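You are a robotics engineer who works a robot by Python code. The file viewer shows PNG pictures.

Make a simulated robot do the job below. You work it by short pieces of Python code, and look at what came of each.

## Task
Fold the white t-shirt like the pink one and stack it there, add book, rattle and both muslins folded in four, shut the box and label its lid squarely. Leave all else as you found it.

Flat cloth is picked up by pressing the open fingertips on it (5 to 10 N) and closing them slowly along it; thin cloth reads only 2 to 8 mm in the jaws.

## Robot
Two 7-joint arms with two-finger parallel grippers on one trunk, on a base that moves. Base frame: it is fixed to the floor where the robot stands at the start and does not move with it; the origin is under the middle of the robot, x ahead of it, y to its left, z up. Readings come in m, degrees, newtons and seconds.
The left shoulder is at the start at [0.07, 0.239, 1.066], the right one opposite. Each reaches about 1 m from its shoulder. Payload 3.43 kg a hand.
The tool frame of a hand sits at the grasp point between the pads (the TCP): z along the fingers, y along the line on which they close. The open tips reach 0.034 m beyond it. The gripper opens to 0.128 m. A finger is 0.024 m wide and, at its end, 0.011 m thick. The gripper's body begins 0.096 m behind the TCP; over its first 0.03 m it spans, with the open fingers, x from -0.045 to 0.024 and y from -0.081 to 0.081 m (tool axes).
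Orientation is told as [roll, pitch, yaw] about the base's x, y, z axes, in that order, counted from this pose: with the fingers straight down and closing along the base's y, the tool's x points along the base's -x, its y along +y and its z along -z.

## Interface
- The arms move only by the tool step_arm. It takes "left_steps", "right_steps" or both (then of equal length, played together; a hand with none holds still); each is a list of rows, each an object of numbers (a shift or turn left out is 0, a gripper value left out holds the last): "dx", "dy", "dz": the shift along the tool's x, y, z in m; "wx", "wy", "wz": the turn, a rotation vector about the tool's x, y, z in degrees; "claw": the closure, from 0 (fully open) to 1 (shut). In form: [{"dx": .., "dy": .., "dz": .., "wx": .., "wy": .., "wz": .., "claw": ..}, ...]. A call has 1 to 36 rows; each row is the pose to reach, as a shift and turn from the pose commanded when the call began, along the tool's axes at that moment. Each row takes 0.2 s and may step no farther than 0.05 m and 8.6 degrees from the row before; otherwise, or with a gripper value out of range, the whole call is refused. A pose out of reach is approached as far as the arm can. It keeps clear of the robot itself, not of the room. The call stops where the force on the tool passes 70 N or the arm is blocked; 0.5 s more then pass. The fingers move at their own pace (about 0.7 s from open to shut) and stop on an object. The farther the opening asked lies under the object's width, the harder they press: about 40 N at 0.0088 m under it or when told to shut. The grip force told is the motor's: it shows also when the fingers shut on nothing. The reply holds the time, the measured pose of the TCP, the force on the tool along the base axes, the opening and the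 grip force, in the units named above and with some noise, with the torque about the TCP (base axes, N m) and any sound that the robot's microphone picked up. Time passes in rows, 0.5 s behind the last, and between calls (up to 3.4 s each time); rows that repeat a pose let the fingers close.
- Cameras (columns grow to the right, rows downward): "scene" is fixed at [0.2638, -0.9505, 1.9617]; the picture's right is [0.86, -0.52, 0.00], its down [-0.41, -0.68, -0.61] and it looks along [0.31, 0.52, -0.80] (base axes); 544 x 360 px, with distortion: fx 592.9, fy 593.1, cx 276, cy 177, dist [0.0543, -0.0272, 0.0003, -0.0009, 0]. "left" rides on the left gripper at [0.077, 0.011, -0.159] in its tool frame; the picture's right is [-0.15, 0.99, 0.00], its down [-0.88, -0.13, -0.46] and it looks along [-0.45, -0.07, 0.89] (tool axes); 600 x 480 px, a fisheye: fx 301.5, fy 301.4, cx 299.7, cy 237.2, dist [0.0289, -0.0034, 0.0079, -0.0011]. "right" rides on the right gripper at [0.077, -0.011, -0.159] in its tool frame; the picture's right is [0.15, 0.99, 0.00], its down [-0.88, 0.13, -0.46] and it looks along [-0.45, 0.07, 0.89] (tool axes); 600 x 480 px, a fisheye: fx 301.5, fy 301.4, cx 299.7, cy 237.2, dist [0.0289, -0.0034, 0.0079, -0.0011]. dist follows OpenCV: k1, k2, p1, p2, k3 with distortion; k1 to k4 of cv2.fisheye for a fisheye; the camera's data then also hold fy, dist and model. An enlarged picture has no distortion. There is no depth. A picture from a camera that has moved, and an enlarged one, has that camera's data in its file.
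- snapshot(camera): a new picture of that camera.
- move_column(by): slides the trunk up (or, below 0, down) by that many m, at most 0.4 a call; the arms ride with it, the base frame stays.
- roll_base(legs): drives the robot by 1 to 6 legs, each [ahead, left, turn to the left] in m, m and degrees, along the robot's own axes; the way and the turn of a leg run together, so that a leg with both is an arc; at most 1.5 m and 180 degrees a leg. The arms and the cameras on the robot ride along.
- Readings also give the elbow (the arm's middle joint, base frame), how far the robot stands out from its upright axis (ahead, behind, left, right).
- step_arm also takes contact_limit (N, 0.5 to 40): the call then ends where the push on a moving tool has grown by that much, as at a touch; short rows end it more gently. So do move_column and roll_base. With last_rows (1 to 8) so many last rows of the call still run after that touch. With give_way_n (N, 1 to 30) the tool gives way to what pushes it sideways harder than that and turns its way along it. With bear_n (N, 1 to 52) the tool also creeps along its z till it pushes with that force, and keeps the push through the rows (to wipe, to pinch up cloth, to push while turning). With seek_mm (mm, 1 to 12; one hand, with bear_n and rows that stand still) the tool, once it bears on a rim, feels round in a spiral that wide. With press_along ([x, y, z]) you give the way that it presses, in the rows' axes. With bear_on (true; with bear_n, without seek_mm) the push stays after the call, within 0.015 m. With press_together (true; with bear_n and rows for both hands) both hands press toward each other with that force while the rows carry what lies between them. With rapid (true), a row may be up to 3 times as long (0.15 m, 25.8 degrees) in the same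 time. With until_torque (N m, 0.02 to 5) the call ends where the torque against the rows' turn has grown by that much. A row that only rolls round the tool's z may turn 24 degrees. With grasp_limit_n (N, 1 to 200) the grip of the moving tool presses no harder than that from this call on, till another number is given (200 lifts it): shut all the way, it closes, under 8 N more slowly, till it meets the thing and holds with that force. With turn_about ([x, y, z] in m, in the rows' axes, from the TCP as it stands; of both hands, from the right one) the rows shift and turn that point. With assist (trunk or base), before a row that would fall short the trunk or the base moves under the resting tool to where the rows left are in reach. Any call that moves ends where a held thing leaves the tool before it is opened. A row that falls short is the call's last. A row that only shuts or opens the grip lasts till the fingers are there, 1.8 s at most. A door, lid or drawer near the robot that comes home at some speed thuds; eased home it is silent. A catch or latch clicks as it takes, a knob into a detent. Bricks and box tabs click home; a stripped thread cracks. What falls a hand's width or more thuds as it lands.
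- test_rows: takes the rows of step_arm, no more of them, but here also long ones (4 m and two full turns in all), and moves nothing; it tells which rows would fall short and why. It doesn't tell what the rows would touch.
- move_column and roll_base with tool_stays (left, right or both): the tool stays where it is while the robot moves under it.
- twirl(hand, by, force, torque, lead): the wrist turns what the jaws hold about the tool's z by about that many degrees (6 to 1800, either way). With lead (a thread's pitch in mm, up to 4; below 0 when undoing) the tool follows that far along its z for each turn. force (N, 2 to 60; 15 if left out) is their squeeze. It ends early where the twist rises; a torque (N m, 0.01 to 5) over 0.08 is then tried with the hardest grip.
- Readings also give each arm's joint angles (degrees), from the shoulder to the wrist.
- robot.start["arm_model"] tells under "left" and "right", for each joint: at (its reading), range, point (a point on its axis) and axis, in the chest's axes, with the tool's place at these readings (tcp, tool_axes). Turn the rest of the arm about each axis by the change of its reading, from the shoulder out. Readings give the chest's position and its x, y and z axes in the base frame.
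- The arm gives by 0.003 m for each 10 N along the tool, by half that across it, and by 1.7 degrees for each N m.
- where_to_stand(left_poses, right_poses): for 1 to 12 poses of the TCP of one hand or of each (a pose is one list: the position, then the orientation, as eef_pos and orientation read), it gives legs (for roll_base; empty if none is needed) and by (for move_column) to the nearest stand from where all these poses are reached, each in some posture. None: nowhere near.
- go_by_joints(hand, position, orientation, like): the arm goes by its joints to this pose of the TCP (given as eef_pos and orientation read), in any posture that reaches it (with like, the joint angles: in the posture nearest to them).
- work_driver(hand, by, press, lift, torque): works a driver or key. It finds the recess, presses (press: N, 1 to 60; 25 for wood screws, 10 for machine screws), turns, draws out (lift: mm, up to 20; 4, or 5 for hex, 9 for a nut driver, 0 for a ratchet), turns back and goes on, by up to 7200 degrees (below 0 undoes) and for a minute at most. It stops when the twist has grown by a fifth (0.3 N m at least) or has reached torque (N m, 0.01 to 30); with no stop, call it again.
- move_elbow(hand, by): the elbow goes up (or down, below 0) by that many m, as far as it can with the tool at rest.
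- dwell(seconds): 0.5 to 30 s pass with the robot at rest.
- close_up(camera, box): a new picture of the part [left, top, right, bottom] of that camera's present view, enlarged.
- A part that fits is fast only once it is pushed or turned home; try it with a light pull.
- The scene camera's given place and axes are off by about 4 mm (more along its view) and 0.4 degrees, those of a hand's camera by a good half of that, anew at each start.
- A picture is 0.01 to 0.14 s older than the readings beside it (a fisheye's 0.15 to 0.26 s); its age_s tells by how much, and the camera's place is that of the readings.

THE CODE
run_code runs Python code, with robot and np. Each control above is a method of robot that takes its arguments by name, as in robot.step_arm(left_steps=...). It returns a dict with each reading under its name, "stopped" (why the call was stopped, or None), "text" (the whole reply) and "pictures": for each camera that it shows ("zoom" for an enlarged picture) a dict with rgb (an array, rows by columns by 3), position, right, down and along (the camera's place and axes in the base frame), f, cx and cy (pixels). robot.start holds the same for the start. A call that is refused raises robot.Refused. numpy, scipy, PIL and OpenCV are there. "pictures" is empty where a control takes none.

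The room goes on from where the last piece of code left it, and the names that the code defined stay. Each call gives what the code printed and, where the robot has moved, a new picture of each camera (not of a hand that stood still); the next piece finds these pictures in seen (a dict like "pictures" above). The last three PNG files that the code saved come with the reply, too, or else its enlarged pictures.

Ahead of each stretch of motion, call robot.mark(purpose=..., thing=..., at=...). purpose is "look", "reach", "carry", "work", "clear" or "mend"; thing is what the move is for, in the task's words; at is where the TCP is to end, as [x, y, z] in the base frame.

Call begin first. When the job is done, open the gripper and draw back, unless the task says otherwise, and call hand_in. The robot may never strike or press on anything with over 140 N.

Request:
begin()

```text
The code runs in /workdir/runs/start0.
time_s: 0.0
left_eef_pos: [0.5835, -0.014, 0.9516]
left_orientation: [0.2, 0.1, 0.0]
left_force: [0.0, 0.0, 0.0]
left_torque: [0.0, 0.0, 0.0]
left_finger_gap: 0.128
left_gripper_force: 0.0
left_joint angles: [100.8, 13.7, -86.0, 92.0, 100.6, -96.2, 79.2]
left_elbow: [0.486, 0.31, 1.148]
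right_eef_pos: [0.3556, -0.4863, 1.0122]
right_orientation: [0.1, 0.1, 0.1]
right_force: [0.0, 0.0, 0.0]
right_torque: [0.0, 0.0, 0.0]
right_finger_gap: 0.128
right_gripper_force: 0.0
right_joint angles: [18.4, 108.7, 0.5, 125.5, -64.2, 94.9, -146.4]
right_elbow: [0.058, -0.645, 1.207]
trunk travel left (down, up): [-0.547, 0.393]
robot x, y, heading: [0.0039, -0.0022, -0.2]
stands out: [0.63, 0.3, 0.37, 0.73]
chest position: [0.0034, -0.002, 1.0661]
chest axes: [[1.0, 0.0001, -0.0032], [-0.0001, 1.0, 0.0018], [0.0032, -0.0018, 1.0]]
at 0 s; pictures: scene, right, left
```

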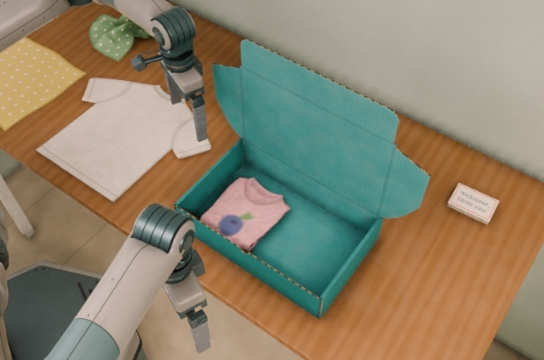

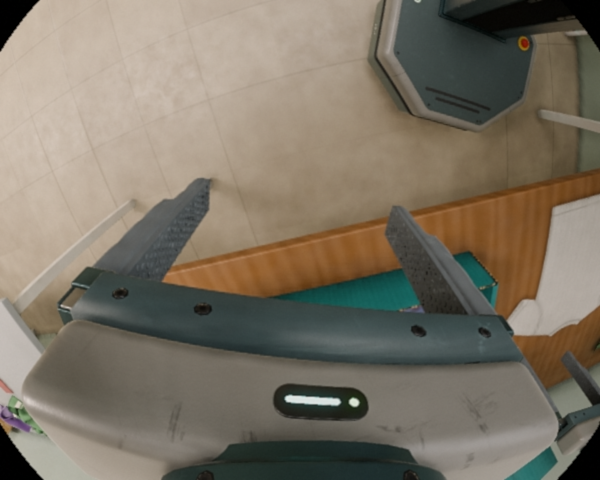

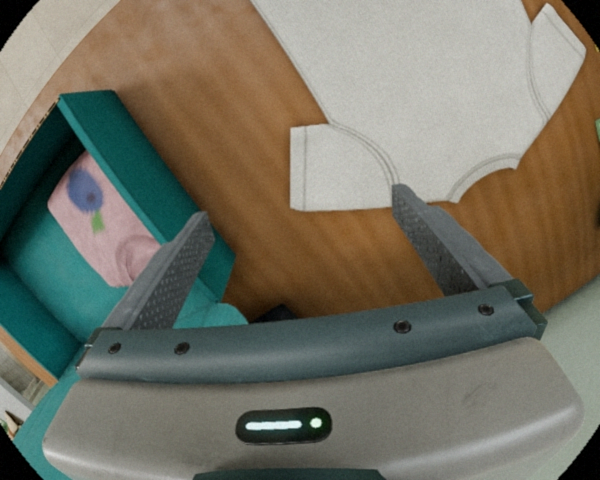

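```python
import numpy as np, cv2, json
from PIL import Image
print(robot.start.keys())
for k,v in robot.start.items():
    if k not in ('pictures','text'): print(k, v)
for c,p in robot.start['pictures'].items():
    print(c, {k:(v if k!='rgb' else v.shape) for k,v in p.items()})
s=robot.snapshot(camera='scene')
Image.fromarray(s['pictures']['scene']['rgb']).resize((1632,1080),Image.LANCZOS).save('scene3.png')
```

```text
dict_keys(['stopped', 'text', 'time_s', 'left_eef_pos', 'left_orientation', 'left_force', 'left_torque', 'left_finger_gap', 'left_gripper_force', 'left_joint angles', 'left_elbow', 'right_eef_pos', 'right_orientation', 'right_force', 'right_torque', 'right_finger_gap', 'right_gripper_force', 'right_joint angles', 'right_elbow', 'trunk travel left (down, up)', 'robot x, y, heading', 'stands out', 'chest position', 'chest axes', 'pictures', 'arm_model'])
stopped None
time_s 0.0
left_eef_pos [0.5835, -0.014, 0.9516]
left_orientation [0.2, 0.1, 0.0]
left_force [0.0, 0.0, 0.0]
left_torque [0.0, 0.0, 0.0]
left_finger_gap 0.128
left_gripper_force 0.0
left_joint angles [100.8, 13.7, -86.0, 92.0, 100.6, -96.2, 79.2]
left_elbow [0.486, 0.31, 1.148]
right_eef_pos [0.3556, -0.4863, 1.0122]
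right_orientation [0.1, 0.1, 0.1]
right_force [0.0, 0.0, 0.0]
right_torque [0.0, 0.0, 0.0]
right_finger_gap 0.128
right_gripper_force 0.0
right_joint angles [18.4, 108.7, 0.5, 125.5, -64.2, 94.9, -146.4]
right_elbow [0.058, -0.645, 1.207]
trunk travel left (down, up) [-0.547, 0.393]
robot x, y, heading [0.0039, -0.0022, -0.2]
stands out [0.63, 0.3, 0.37, 0.73]
chest position [0.0034, -0.002, 1.0661]
chest axes [[1.0, 0.0001, -0.0032], [-0.0001, 1.0, 0.0018], [0.0032, -0.0018, 1.0]]
arm_model {'left': {'at': [100.76, 13.74, -85.97, 92.02, 100.61, -96.18, 79.18], 'range': [[-66.0, 170.0], [-23.0, 147.0], [-147.0, 147.0], [2.0, 144.0], [-164.0, 164.0], [-115.0, 115.0], [-172.0, 172.0]], 'point': [[0.0666, 0.1653, 0.0003], [0.0666, 0.2414, 0.0001], [0.1892, 0.272, 0.0238], [0.4823, 0.3117, 0.0827], [0.5337, 0.2131, 0.1006], [0.5761, -0.0104, 0.1256], [0.5764, -0.0104, 0.0706]], 'axis': [[0.0, -1.0, 0.0018], [-0.1898, 0.0018, 0.9818], [-0.9537, -0.2378, -0.1839], [0.2057, -0.0701, -0.9761], [-0.1855, 0.9766, -0.1092], [-0.9823, -0.1872, -0.005], [-0.0052, 0.0006, 1.0]], 'slides': [False, False, False, False, False, False, False], 'tcp': [0.5774, -0.0106, -0.1104], 'tool_axes': [[-1.0, 0.0006, -0.0052], [0.0006, 1.0, -0.0006], [0.0052, -0.0006, -1.0]]}, 'right': {'at': [18.41, 108.72, 0.46, 125.52, -64.18, 94.86, -146.42], 'range': [[-66.0, 170.0], [-23.0, 147.0], [-147.0, 147.0], [2.0, 144.0], [-164.0, 164.0], [-115.0, 115.0], [-172.0, 172.0]], 'point': [[0.0666, -0.1613, 0.0009], [0.0666, -0.2375, 0.001], [0.0534, -0.3591, 0.0403], [0.0536, -0.6429, 0.1427], [0.1581, -0.6084, 0.1665], [0.3478, -0.482, 0.1865], [0.3481, -0.4821, 0.1315]], 'axis': [[0.0, -1.0, 0.0018], [-0.9478, -0.0006, -0.3188], [-0.1023, -0.9465, 0.306], [-0.3095, 0.3226, 0.8945], [0.8289, 0.5525, 0.0876],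 [-0.5542, 0.8324, -0.005], [0.0052, -0.0026, -1.0]], 'slides': [False, False, False, False, False, False, False], 'tcp': [0.349, -0.4826, -0.0495], 'tool_axes': [[-1.0, -0.0013, -0.0052], [-0.0013, 1.0, -0.0026], [0.0052, -0.0026, -1.0]]}}
scene {'position': array([ 0.2638, -0.9505,  1.9617]), 'right': array([ 0.8569, -0.5155,  0.    ]), 'down': array([-0.4098, -0.6812, -0.6067]), 'along': array([ 0.3127,  0.5199, -0.795 ]), 'f': 592.9, 'cx': 276.0, 'cy': 177.0, 'fy': 593.1, 'dist': array([ 0.0543, -0.0272,  0.0003, -0.0009,  0.    ]), 'model': 'radial', 'age_s': 0.1, 'rgb': (360, 544, 3)}
right {'position': array([ 0.279 , -0.4979,  1.1708]), 'right': array([-1.490e-01,  9.888e-01,  6.000e-04]), 'down': array([0.8811, 0.1324, 0.4541]), 'along': array([ 0.4489,  0.0682, -0.891 ]), 'f': 301.5, 'cx': 299.7, 'cy': 237.2, 'fy': 301.4, 'dist': array([ 0.0289, -0.0034,  0.0079, -0.0011]), 'model': 'fisheye', 'age_s': 0.17, 'rgb': (480, 600, 3)}
left {'position': array([ 0.5075, -0.0028,  1.1111]), 'right': array([0.1461, 0.9892, 0.0024]), 'down': array([ 0.8814, -0.1312,  0.4538]), 'along': array([ 0.4493, -0.0641, -0.8911]), 'f': 301.5, 'cx': 299.7, 'cy': 237.2, 'fy': 301.4, 'dist': array([ 0.0289, -0.0034,  0.0079, -0.0011]), 'model': 'fisheye', 'age_s': 0.231, 'rgb': (480, 600, 3)}
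at 0 s; pictures: scene3.png
```

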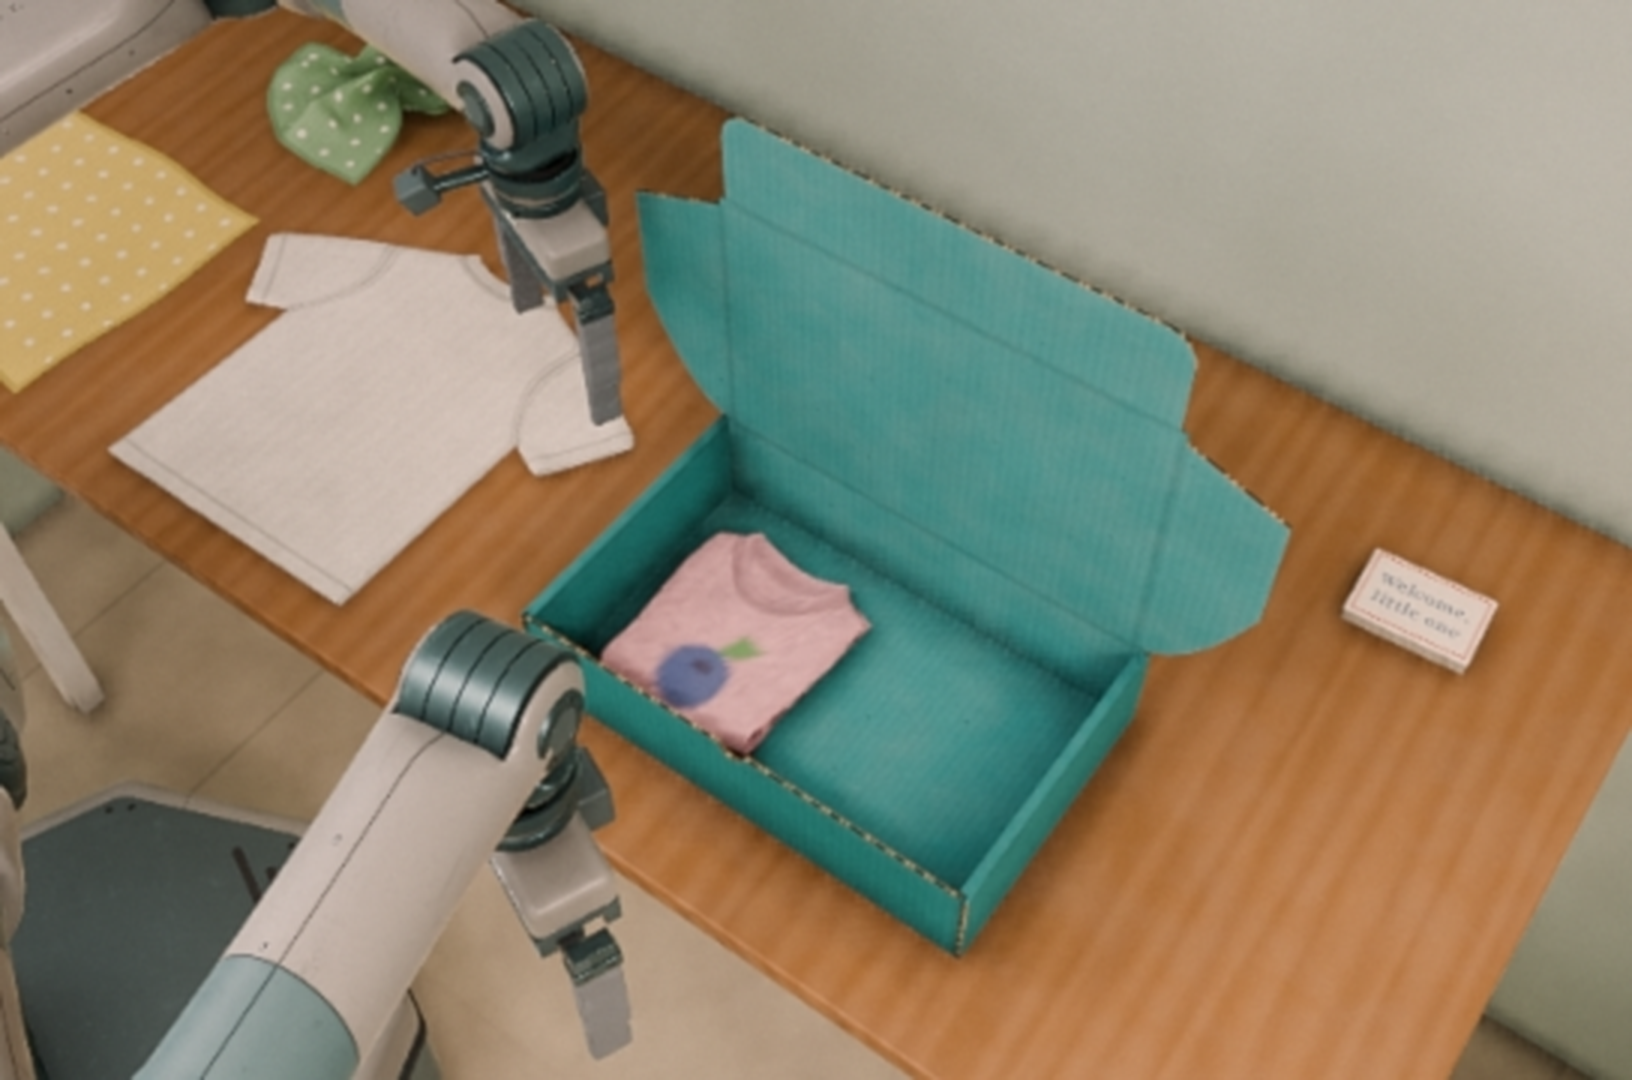

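```python
def save(p,name): Image.fromarray(p['rgb']).save(name)
r=robot.close_up(camera='scene',box=[170,150,330,270]); z1=r['pictures']['zoom']; save(z1,'z1.png'); print({k:(v if k!='rgb' else v.shape) for k,v in z1.items()})
r=robot.close_up(camera='scene',box=[0,0,200,140]); z2=r['pictures']['zoom']; save(z2,'z2.png')
r=robot.close_up(camera='scene',box=[430,165,520,235]); z3=r['pictures']['zoom']; save(z3,'z3.png')
```

```text
{'position': array([ 0.2638, -0.9505,  1.9617]), 'right': array([ 0.8569, -0.5155,  0.    ]), 'down': array([-0.4098, -0.6812, -0.6067]), 'along': array([ 0.3127,  0.5199, -0.795 ]), 'f': 1773.4, 'cx': 349.3, 'cy': 80.5, 'age_s': 0.1, 'rgb': (358, 544, 3)}
at 0 s; pictures: z1.png, z2.png, z3.png
```

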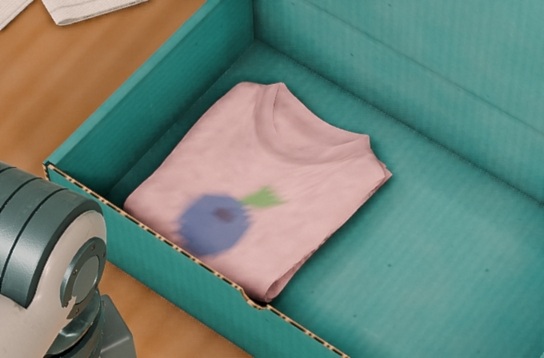

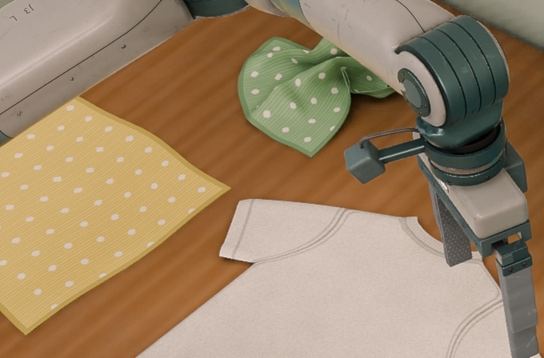

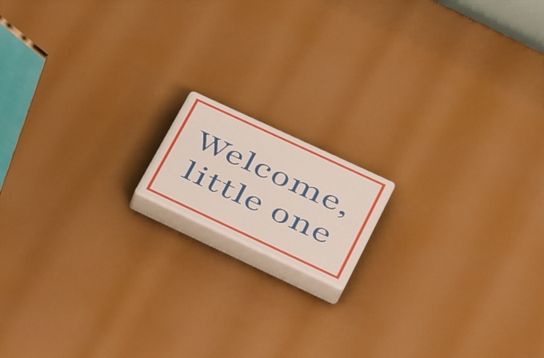

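```python
sl=robot.snapshot(camera='left')['pictures']['left']; sr=robot.snapshot(camera='right')['pictures']['right']
Image.fromarray(sl['rgb']).resize((1500,1200),Image.LANCZOS).save('l.png')
Image.fromarray(sr['rgb']).resize((1500,1200),Image.LANCZOS).save('r.png')
r=robot.close_up(camera='left',box=[200,270,340,350]); save(r['pictures']['zoom'],'z3.png')
```

```text
at 0 s; pictures: l.png, r.png, z3.png
```

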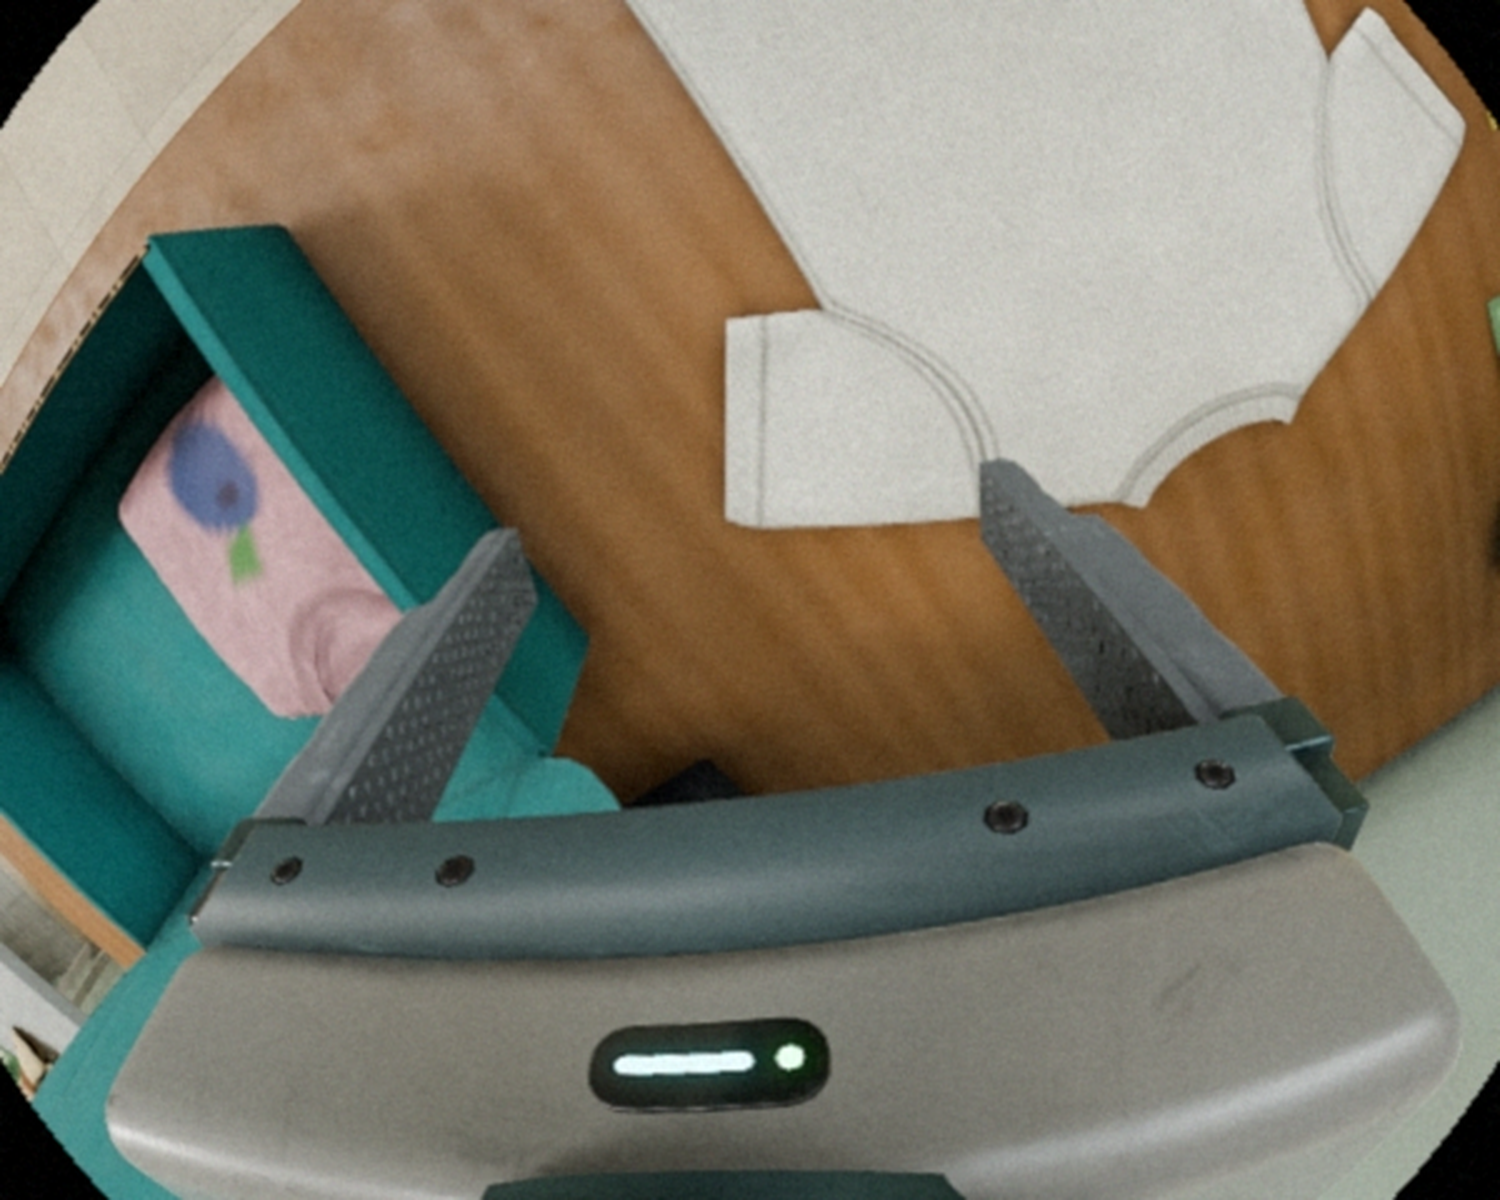

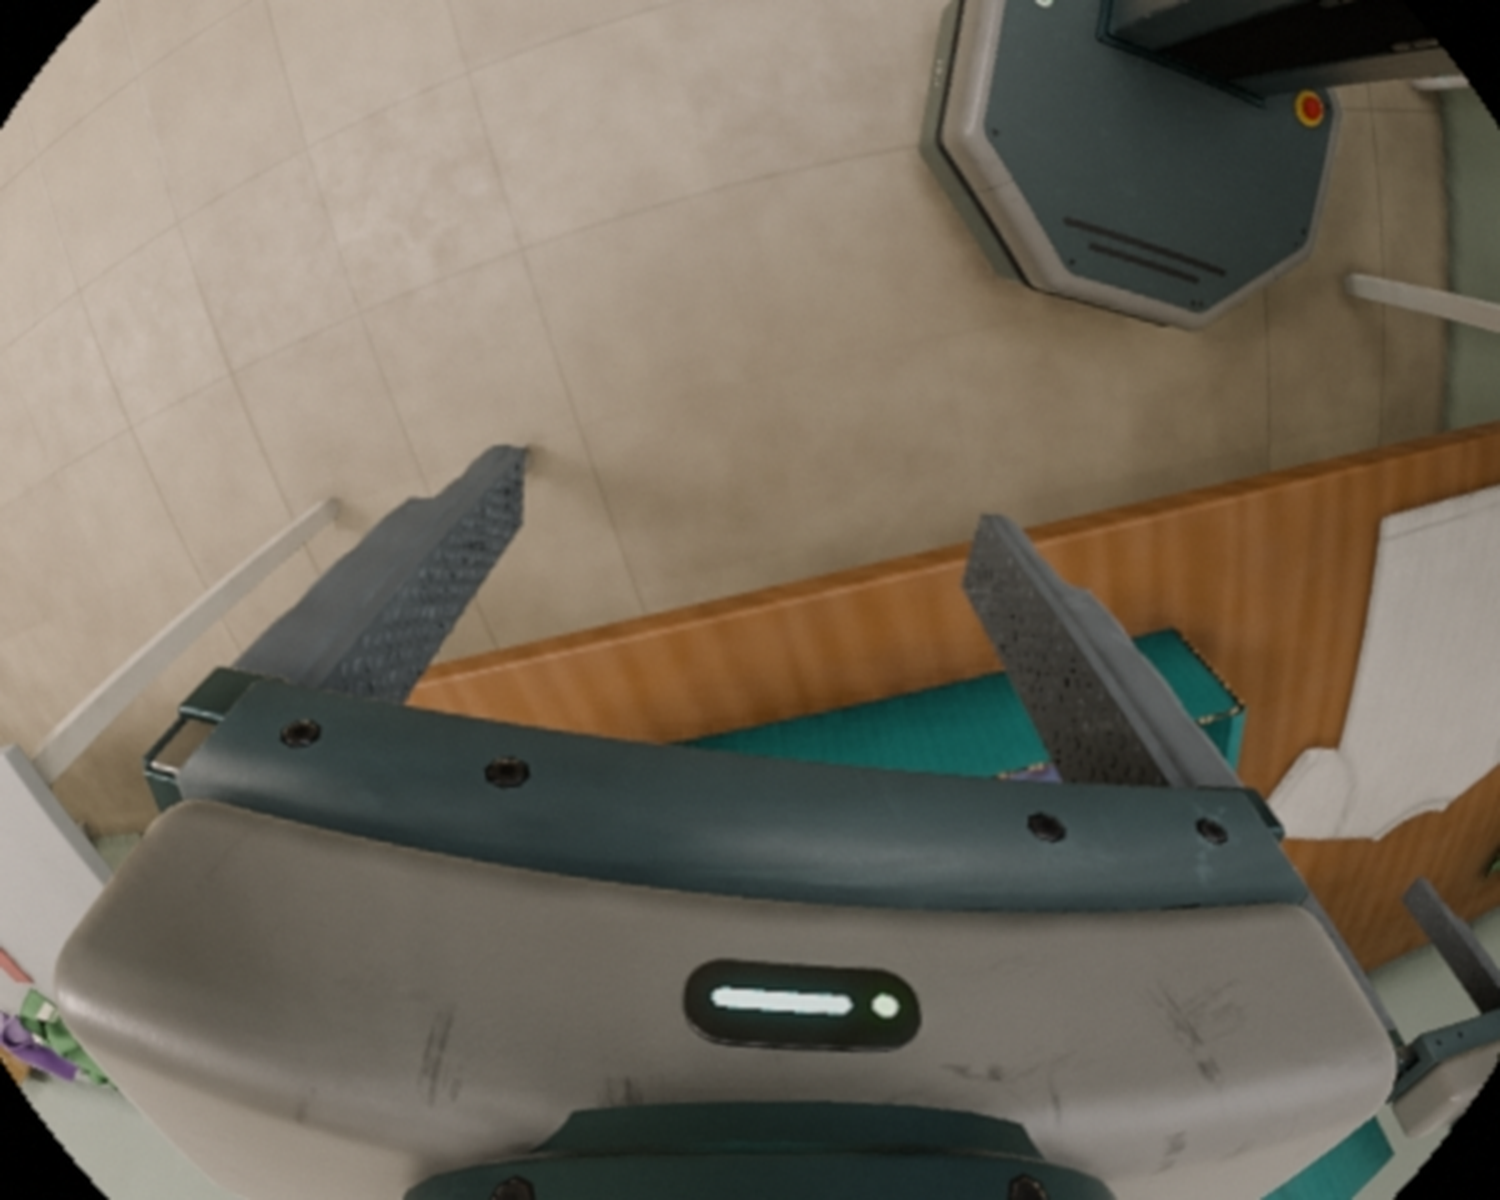

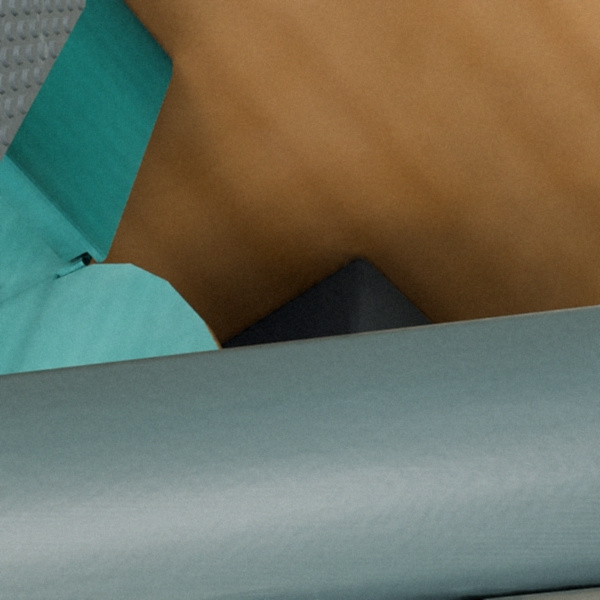

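```python
from scipy.spatial.transform import Rotation as Rot
def ray(p,u,v):
    fy=p.get('fy',p['f'])
    K=np.array([[p['f'],0,p['cx']],[0,fy,p['cy']],[0,0,1.]])
    m=p.get('model',None)
    if m=='fisheye':
        x=(u-p['cx'])/p['f']; y=(v-p['cy'])/fy; rd=np.hypot(x,y); th=rd; k=p['dist']
        for _ in range(20):
            f=th*(1+k[0]*th**2+k[1]*th**4+k[2]*th**6+k[3]*th**8)-rd
            df=1+3*k[0]*th**2+5*k[1]*th**4+7*k[2]*th**6+9*k[3]*th**8
            th-=f/df
        d=np.array([np.sin(th)*x/max(rd,1e-9),np.sin(th)*y/max(rd,1e-9),np.cos(th)])
    elif m=='radial':
        q=cv2.undistortPoints(np.array([[[u,v]]],float),K,np.array(p['dist']))[0,0]; d=np.array([q[0],q[1],1])
    else:
        d=np.array([(u-p['cx'])/p['f'],(v-p['cy'])/fy,1])
    w=d[0]*np.array(p['right'])+d[1]*np.array(p['down'])+d[2]*np.array(p['along'])
    return np.array(p['position'],float), w/np.linalg.norm(w)
def proj(p,P):
    P=np.asarray(P,float); sh=P.shape[:-1]; Q=P.reshape(-1,3)-np.array(p['position'])
    X=Q@np.array(p['right']);Y=Q@np.array(p['down']);Z=Q@np.array(p['along'])
    fy=p.get('fy',p['f']); m=p.get('model',None)
    if m=='fisheye':
        r=np.hypot(X,Y); th=np.arctan2(r,Z); k=p['dist']
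        rd=th*(1+k[0]*th**2+k[1]*th**4+k[2]*th**6+k[3]*th**8); rd=np.where(th>1.5,50,rd)
        x=rd*X/np.maximum(r,1e-9); y=rd*Y/np.maximum(r,1e-9)
    else:
        Zs=np.where(Z>1e-3,Z,1e-3); x=X/Zs; y=Y/Zs
        if m=='radial':
            k1,k2,p1,p2,k3=p['dist']; r2=x*x+y*y; s=1+k1*r2+k2*r2*r2+k3*r2**3; s=np.where(r2>1.2,50,s)
            x,y=x*s+2*p1*x*y+p2*(r2+2*x*x), y*s+p1*(r2+2*y*y)+2*p2*x*y
    return np.stack([x*p['f']+p['cx'],y*fy+p['cy']],-1).reshape(sh+(2,))
def onz(p,u,v,z):
    o,d=ray(p,u,v); return o+d*(z-o[2])/d[2]
def tri(*obs):
    A=np.zeros((3,3));b=np.zeros(3);L=[]
    for p,u,v in obs:
        o,d=ray(p,u,v); M=np.eye(3)-np.outer(d,d); A+=M;b+=M@o;L.append((o,M))
    X=np.linalg.solve(A,b); return X.round(4),[round(float(np.linalg.norm(M@(X-o))),4) for o,M in L]
S0=robot.start['pictures']['scene']; L0=robot.start['pictures']['left']; R0=robot.start['pictures']['right']
def s3(x,y): return (S0,(x+.5)/3-.5,(y+.5)/3-.5)
def l25(x,y): return (L0,(x+.5)/2.5-.5,(y+.5)/2.5-.5)
def r25(x,y): return (R0,(x+.5)/2.5-.5,(y+.5)/2.5-.5)
print('sleeve R low',tri(s3(533,474),l25(726,319)))
print('sleeve R top',tri(s3(633,447),l25(726,524)))
print('sleeve L low',tri(s3(248,298),l25(1368,8)))
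print('sleeve L top',tri(s3(270,236),l25(1466,125)))
print('neck L',tri(s3(480,256),l25(1292,422)))
print('hem R',tri(s3(340,603),r25(1383,518)))
print('box FL top',tri(s3(523,614),l25(147,240),r25(1244,708)))
print('box FL bot',tri(l25(286,226),r25(1176,629)))
print('box BL top',tri(s3(724,414),l25(545,755)))
```

```text
sleeve R low (array([ 0.538 , -0.0161,  0.8076]), [0.0007, 0.0007])
sleeve R top (array([ 0.6247, -0.0303,  0.8052]), [0.0016, 0.0016])
sleeve L low (array([0.4058, 0.2959, 0.8113]), [0.0007, 0.0007])
sleeve L top (array([0.4524, 0.3731, 0.8028]), [0.0001, 0.0001])
neck L (array([0.6116, 0.2597, 0.7929]), [0.0002, 0.0002])
hem R (array([ 0.3521, -0.0335,  0.7774]), [0.0014, 0.0014])
box FL top (array([ 0.4538, -0.2007,  0.8887]), [0.0025, 0.0021, 0.0035])
box FL bot (array([ 0.4533, -0.1998,  0.7985]), [0.0021, 0.0021])
box BL top (array([ 0.6744, -0.1061,  0.8918]), [0.0005, 0.0005])
at 0 s; pictures: none, as the robot has not moved
```

```python
def ortho(p,xr,yr,z,res=0.001,grid=0.05,label=True):
    # image: up = +x, left = +y
    xs=np.arange(xr[1],xr[0],-res); ys=np.arange(yr[1],yr[0],-res)
    Y,X=np.meshgrid(ys,xs); P=np.stack([X,Y,np.full_like(X,z)],-1)
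    uv=proj(p,P).astype(np.float32)
    im=cv2.remap(p['rgb'],uv[...,0],uv[...,1],cv2.INTER_CUBIC)
    im=np.ascontiguousarray(im)
    if grid:
        ov=im.copy()
        for x in np.arange(np.ceil(xr[0]/grid)*grid,xr[1],grid):
            r=int(round((xr[1]-x)/res)); cv2.line(ov,(0,r),(im.shape[1],r),(0,0,255),1)
        for y in np.arange(np.ceil(yr[0]/grid)*grid,yr[1],grid):
            c=int(round((yr[1]-y)/res)); cv2.line(ov,(c,0),(c,im.shape[0]),(0,0,255),1)
        im=cv2.addWeighted(ov,0.3,im,0.7,0)
        for x in np.arange(np.ceil(xr[0]/grid)*grid,xr[1],grid):
            r=int(round((xr[1]-x)/res)); cv2.putText(im,'%.2f'%x,(2,r-2),0,0.4,(255,255,0),1)
        for y in np.arange(np.ceil(yr[0]/grid)*grid,yr[1],grid):
            c=int(round((yr[1]-y)/res)); cv2.putText(im,'%.2f'%y,(c+1,12),0,0.36,(255,255,0),1)
    return im
def sv(im,n): Image.fromarray(im).save(n)
sv(ortho(S0,(0.1,1.2),(-1.0,0.8),0.80,res=0.001,grid=0.1),'o1.png')
sv(ortho(L0,(0.1,1.2),(-0.6,0.8),0.80,res=0.001,grid=0.1),'o2.png')
```

```text
at 0 s; pictures: o1.png, o2.png
```

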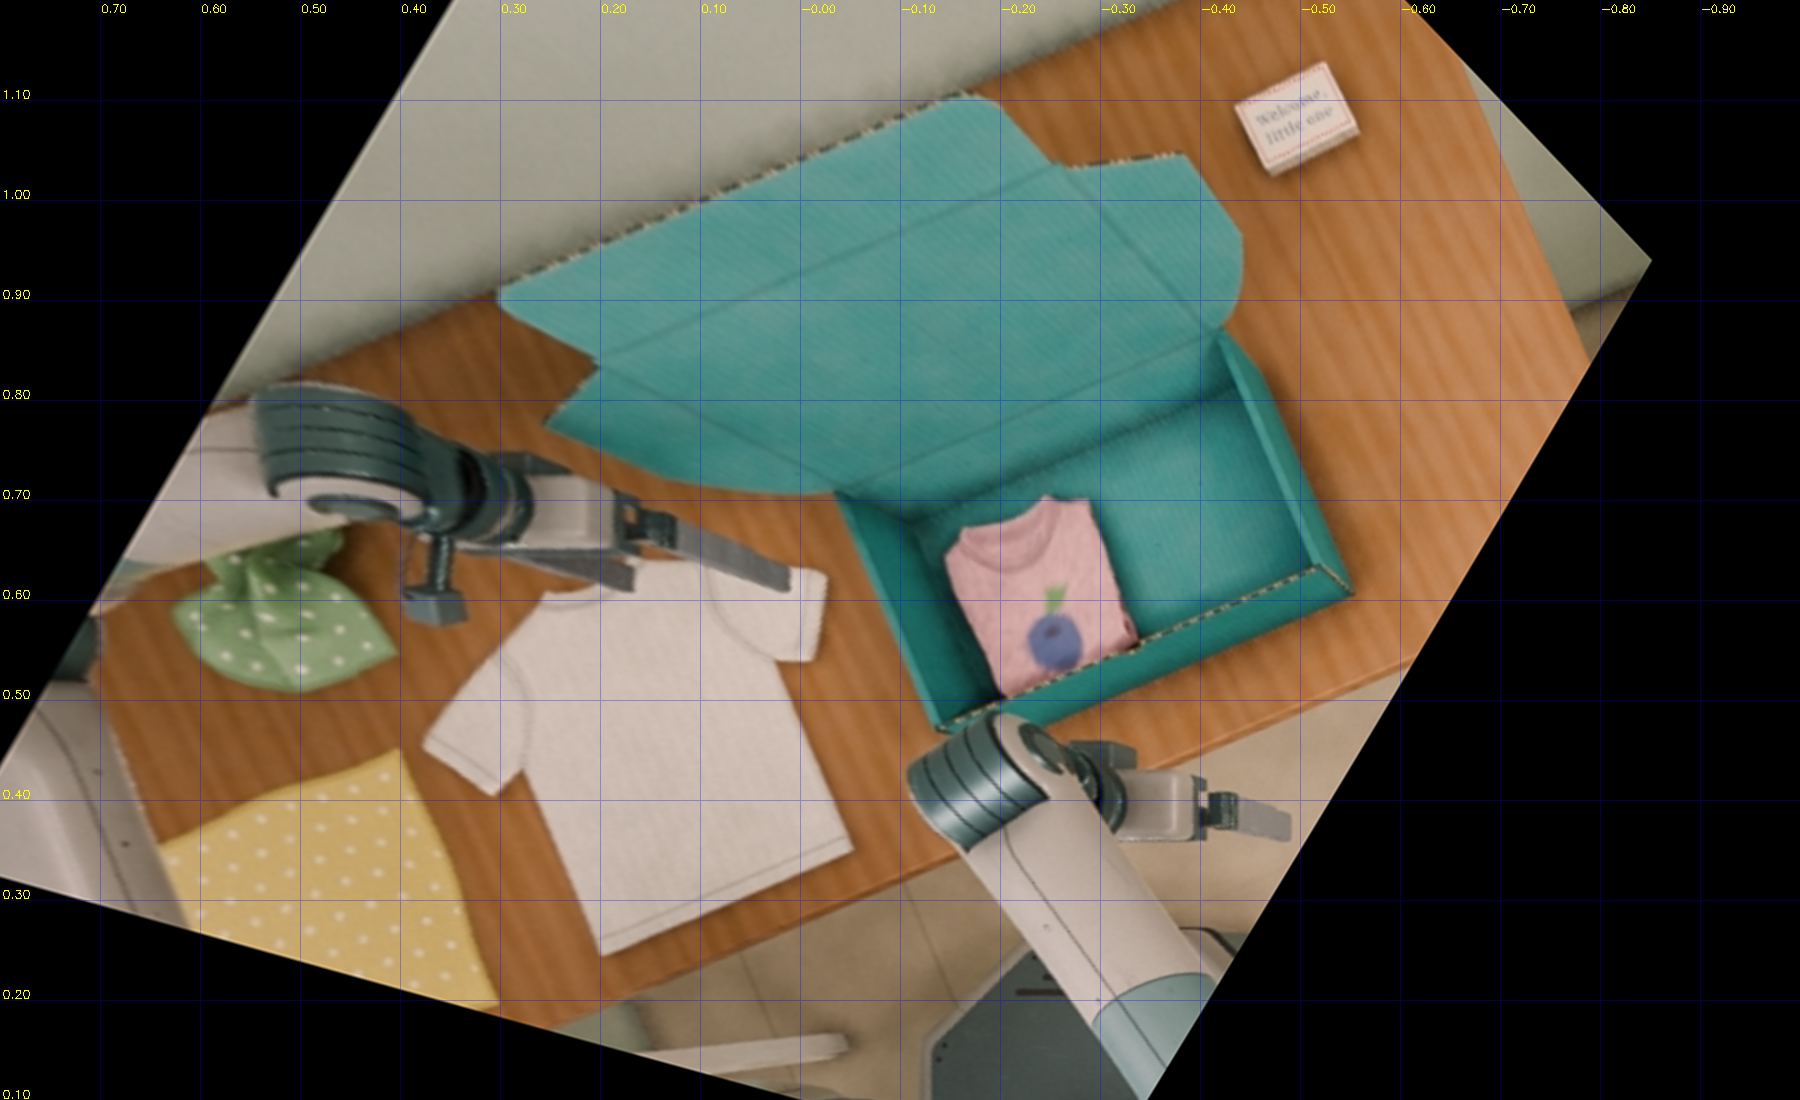

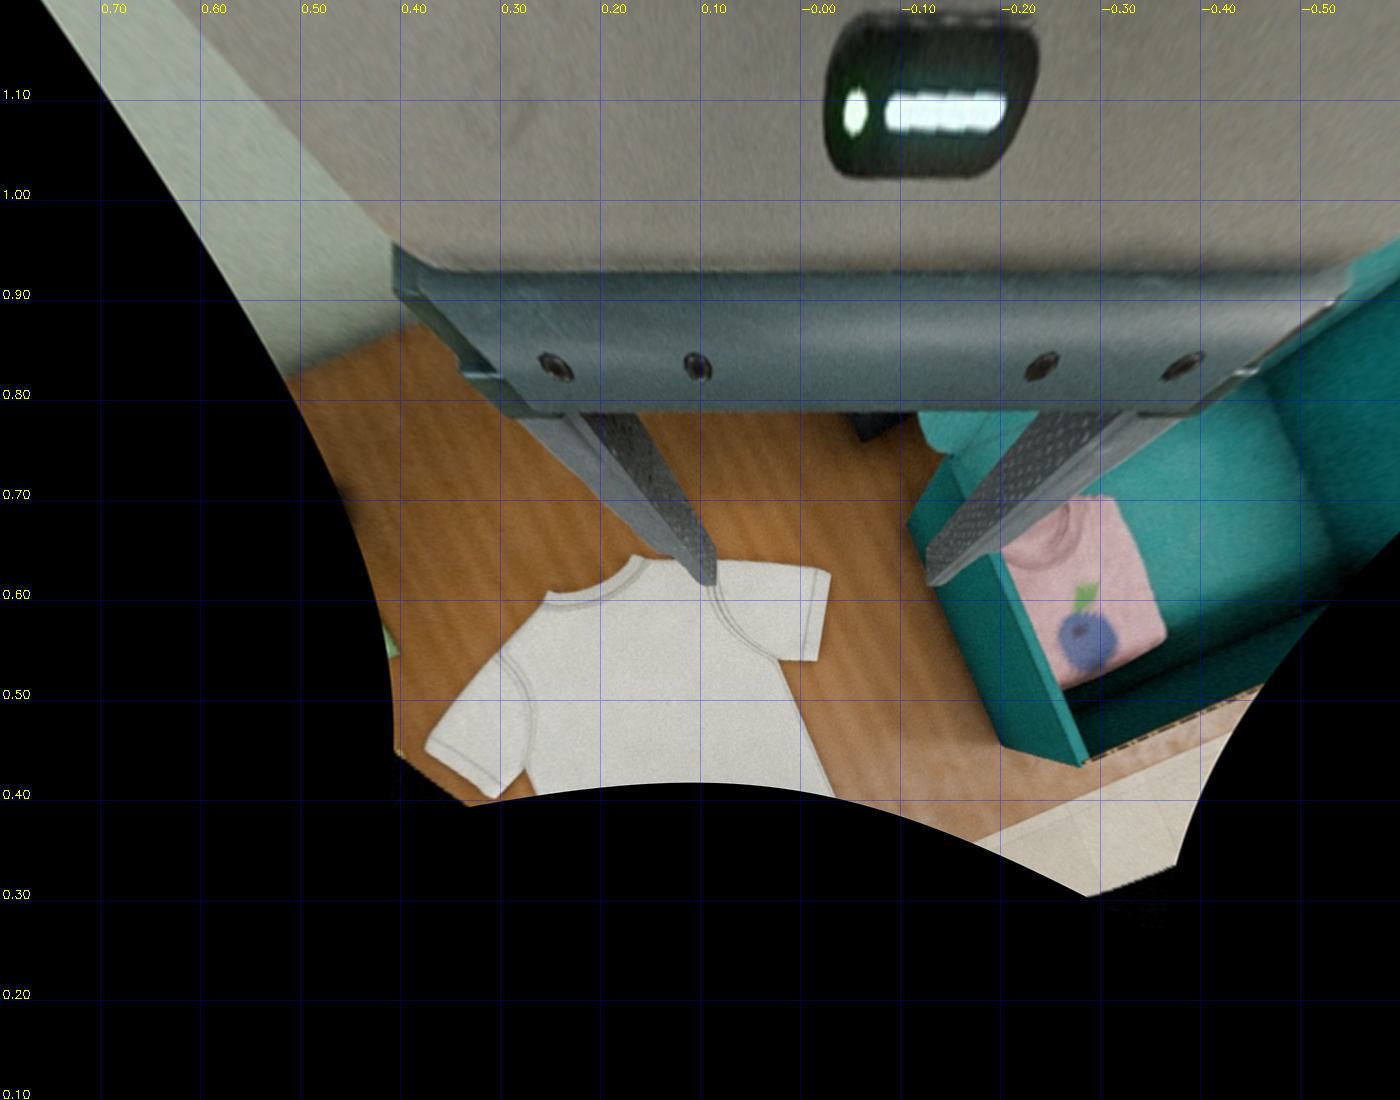

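```python
r=robot.close_up(camera='right',box=[0,280,110,460]); save(r['pictures']['zoom'],'z1.png')
r=robot.close_up(camera='left',box=[0,330,90,450]); save(r['pictures']['zoom'],'z2.png')
r=robot.close_up(camera='right',box=[480,0,600,200]); save(r['pictures']['zoom'],'z3.png')
```

```text
at 0 s; pictures: z1.png, z2.png, z3.png
```

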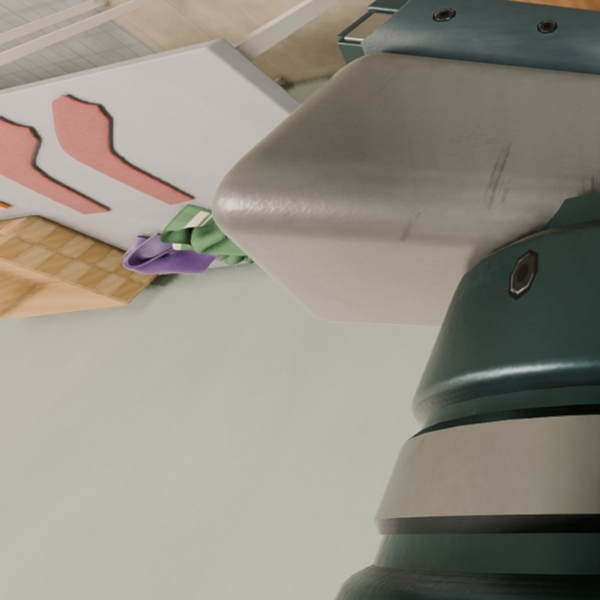

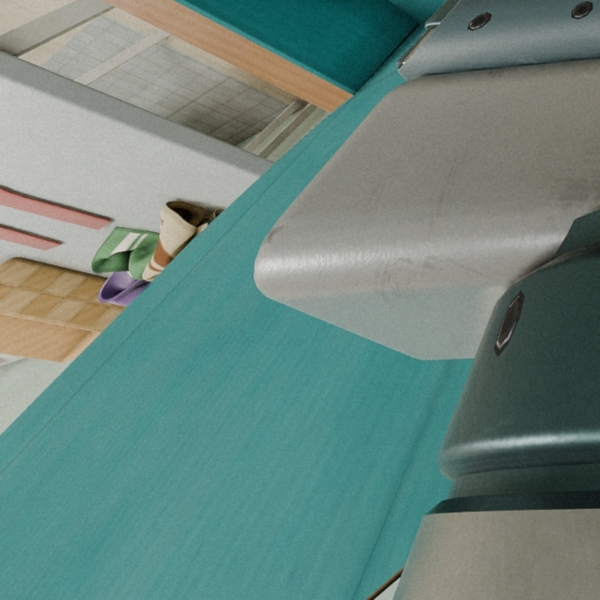

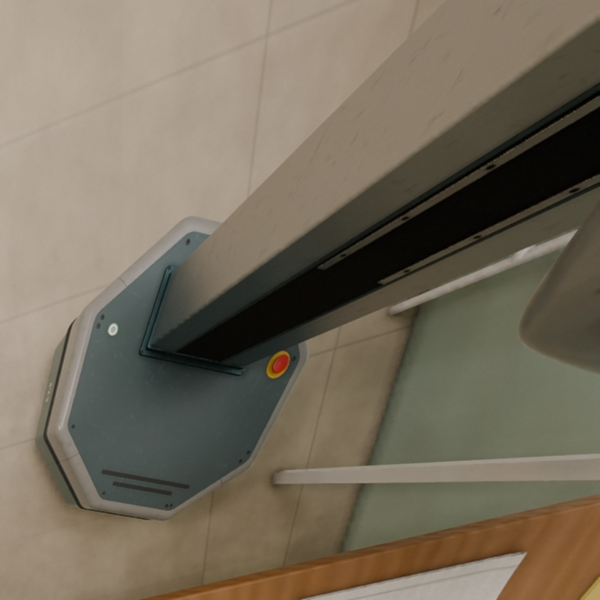

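```python
e1=onz(*s3(0,441),0.80); e2=onz(*s3(905,1068),0.80); print(e1,e2,np.degrees(np.arctan2((e2-e1)[0],-(e2-e1)[1])))
TH=23.0
def RT(): return Rot.from_euler('z',TH,degrees=True).as_matrix()
def W(a,b,z=0): return RT()@np.array([a,b,z],float)
def T(P): return (np.asarray(P,float)@RT())
def tz(p,u,v,z=0.803): return T(onz(p,u,v,z)).round(4)
print('edge',T(e1),T(e2))
print('leg foot',tz(*s3(92,700),0), tz(*r25(1350,286),0), tz(*r25(335,512),0))
def orthoT(p,ar,br,z,res=0.001,grid=0.05):
    q=dict(p)
    for k in ('position','right','down','along'): q[k]=T(p[k])
    return ortho(q,ar,br,z,res,grid)
zs=robot.close_up(camera='scene',box=[20,60,230,210])['pictures']['zoom']
sv(orthoT(zs,(0.22,0.75),(-0.35,0.25),0.803,res=0.0005,grid=0.05),'o1.png')
sv(orthoT(z1,(0.3,0.65),(-0.65,-0.3),0.825,res=0.0005,grid=0.05),'o2.png')
print('pink corner FR',tri(s3(750,750),l25(120,512)), 'pink BR',tri(s3(871,627),l25(277,715)))
```

```text
[0.17057401 0.25317901 0.8       ] [ 0.53299668 -0.60117897  0.8       ] 22.986885269278186
edge [0.25593912 0.16640393 0.8       ] [ 0.2557267  -0.76164656  0.8       ]
leg foot [0.3088 0.5071 0.    ] [0.303  0.5015 0.    ] [ 0.2902 -1.4048  0.    ]
pink corner FR (array([ 0.5597, -0.345 ,  0.816 ]), [0.0001, 0.0001]) pink BR (array([ 0.6943, -0.2972,  0.8145]), [0.0008, 0.0008])
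at 0 s; pictures: o1.png, o2.png
```

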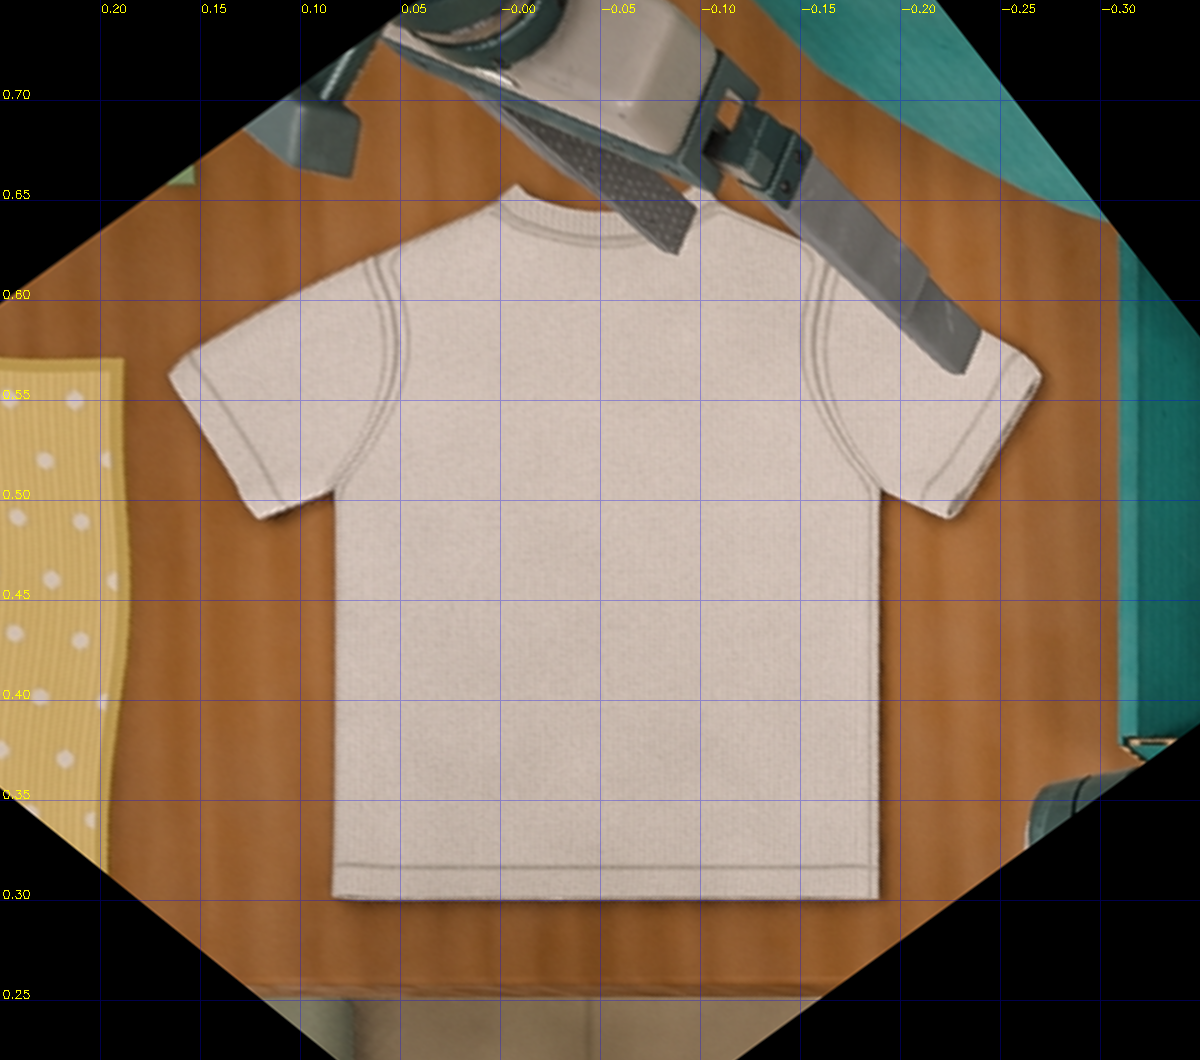

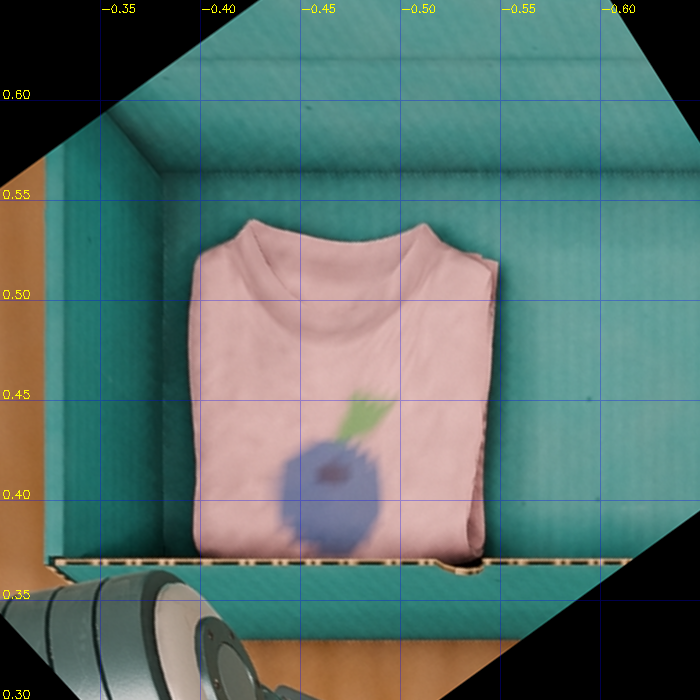

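```python
zb1=robot.close_up(camera='scene',box=[195,30,315,170])['pictures']['zoom']; save(zb1,'z1.png')
zb2=robot.close_up(camera='scene',box=[330,95,450,240])['pictures']['zoom']; save(zb2,'z2.png')
zb3=robot.close_up(camera='scene',box=[270,200,400,325])['pictures']['zoom']; save(zb3,'z3.png')
def onT(p,u,v,axis,val):
    o,d=ray(p,u,v); o=T(o); d=T(d); return (o+d*(val-o[axis])/d[axis]).round(4)
for n,uv in dict(FL=(523,614),BL=(724,414),BR=(1148,655),FR=(965,897)).items(): print(n,tz(*s3(*uv),0.889))
print('FRbot',tz(*s3(960,955),0.80))
print('lid TL',onT(*s3(722,203),1,-0.372),'lid TR',onT(*s3(1185,432),1,-0.735))
print('flap TL',onT(*s3(735,118),1,-0.375),'flap TR',onT(*s3(1190,335),1,-0.73))
for b in (-0.29,-0.30,-0.32,-0.34,-0.36): print('Lwing',onT(*s3(638,192),1,b))
for b in (-0.79,-0.80,-0.81,-0.82): print('Rwing',onT(*s3(1290,525),1,b))
```

```text
FL [ 0.3415 -0.3603  0.889 ]
BL [ 0.5806 -0.3597  0.889 ]
BR [ 0.5787 -0.7483  0.889 ]
FR [ 0.3431 -0.7457  0.889 ]
FRbot [ 0.3438 -0.7475  0.8   ]
lid TL [ 0.5803 -0.372   1.1189] lid TR [ 0.5805 -0.735   1.1245]
flap TL [ 0.5957 -0.375   1.1841] flap TR [ 0.5635 -0.73    1.2219]
Lwing [ 0.5836 -0.29    1.0832]
Lwing [ 0.5733 -0.3     1.0959]
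Lwing [ 0.5526 -0.32    1.1215]
Lwing [ 0.5319 -0.34    1.147 ]
Lwing [ 0.5112 -0.36    1.1725]
Rwing [ 0.6854 -0.79    0.9619]
Rwing [ 0.6421 -0.8     1.0151]
Rwing [ 0.5989 -0.81    1.0683]
Rwing [ 0.5556 -0.82    1.1214]
at 0 s; pictures: z1.png, z2.png, z3.png
```

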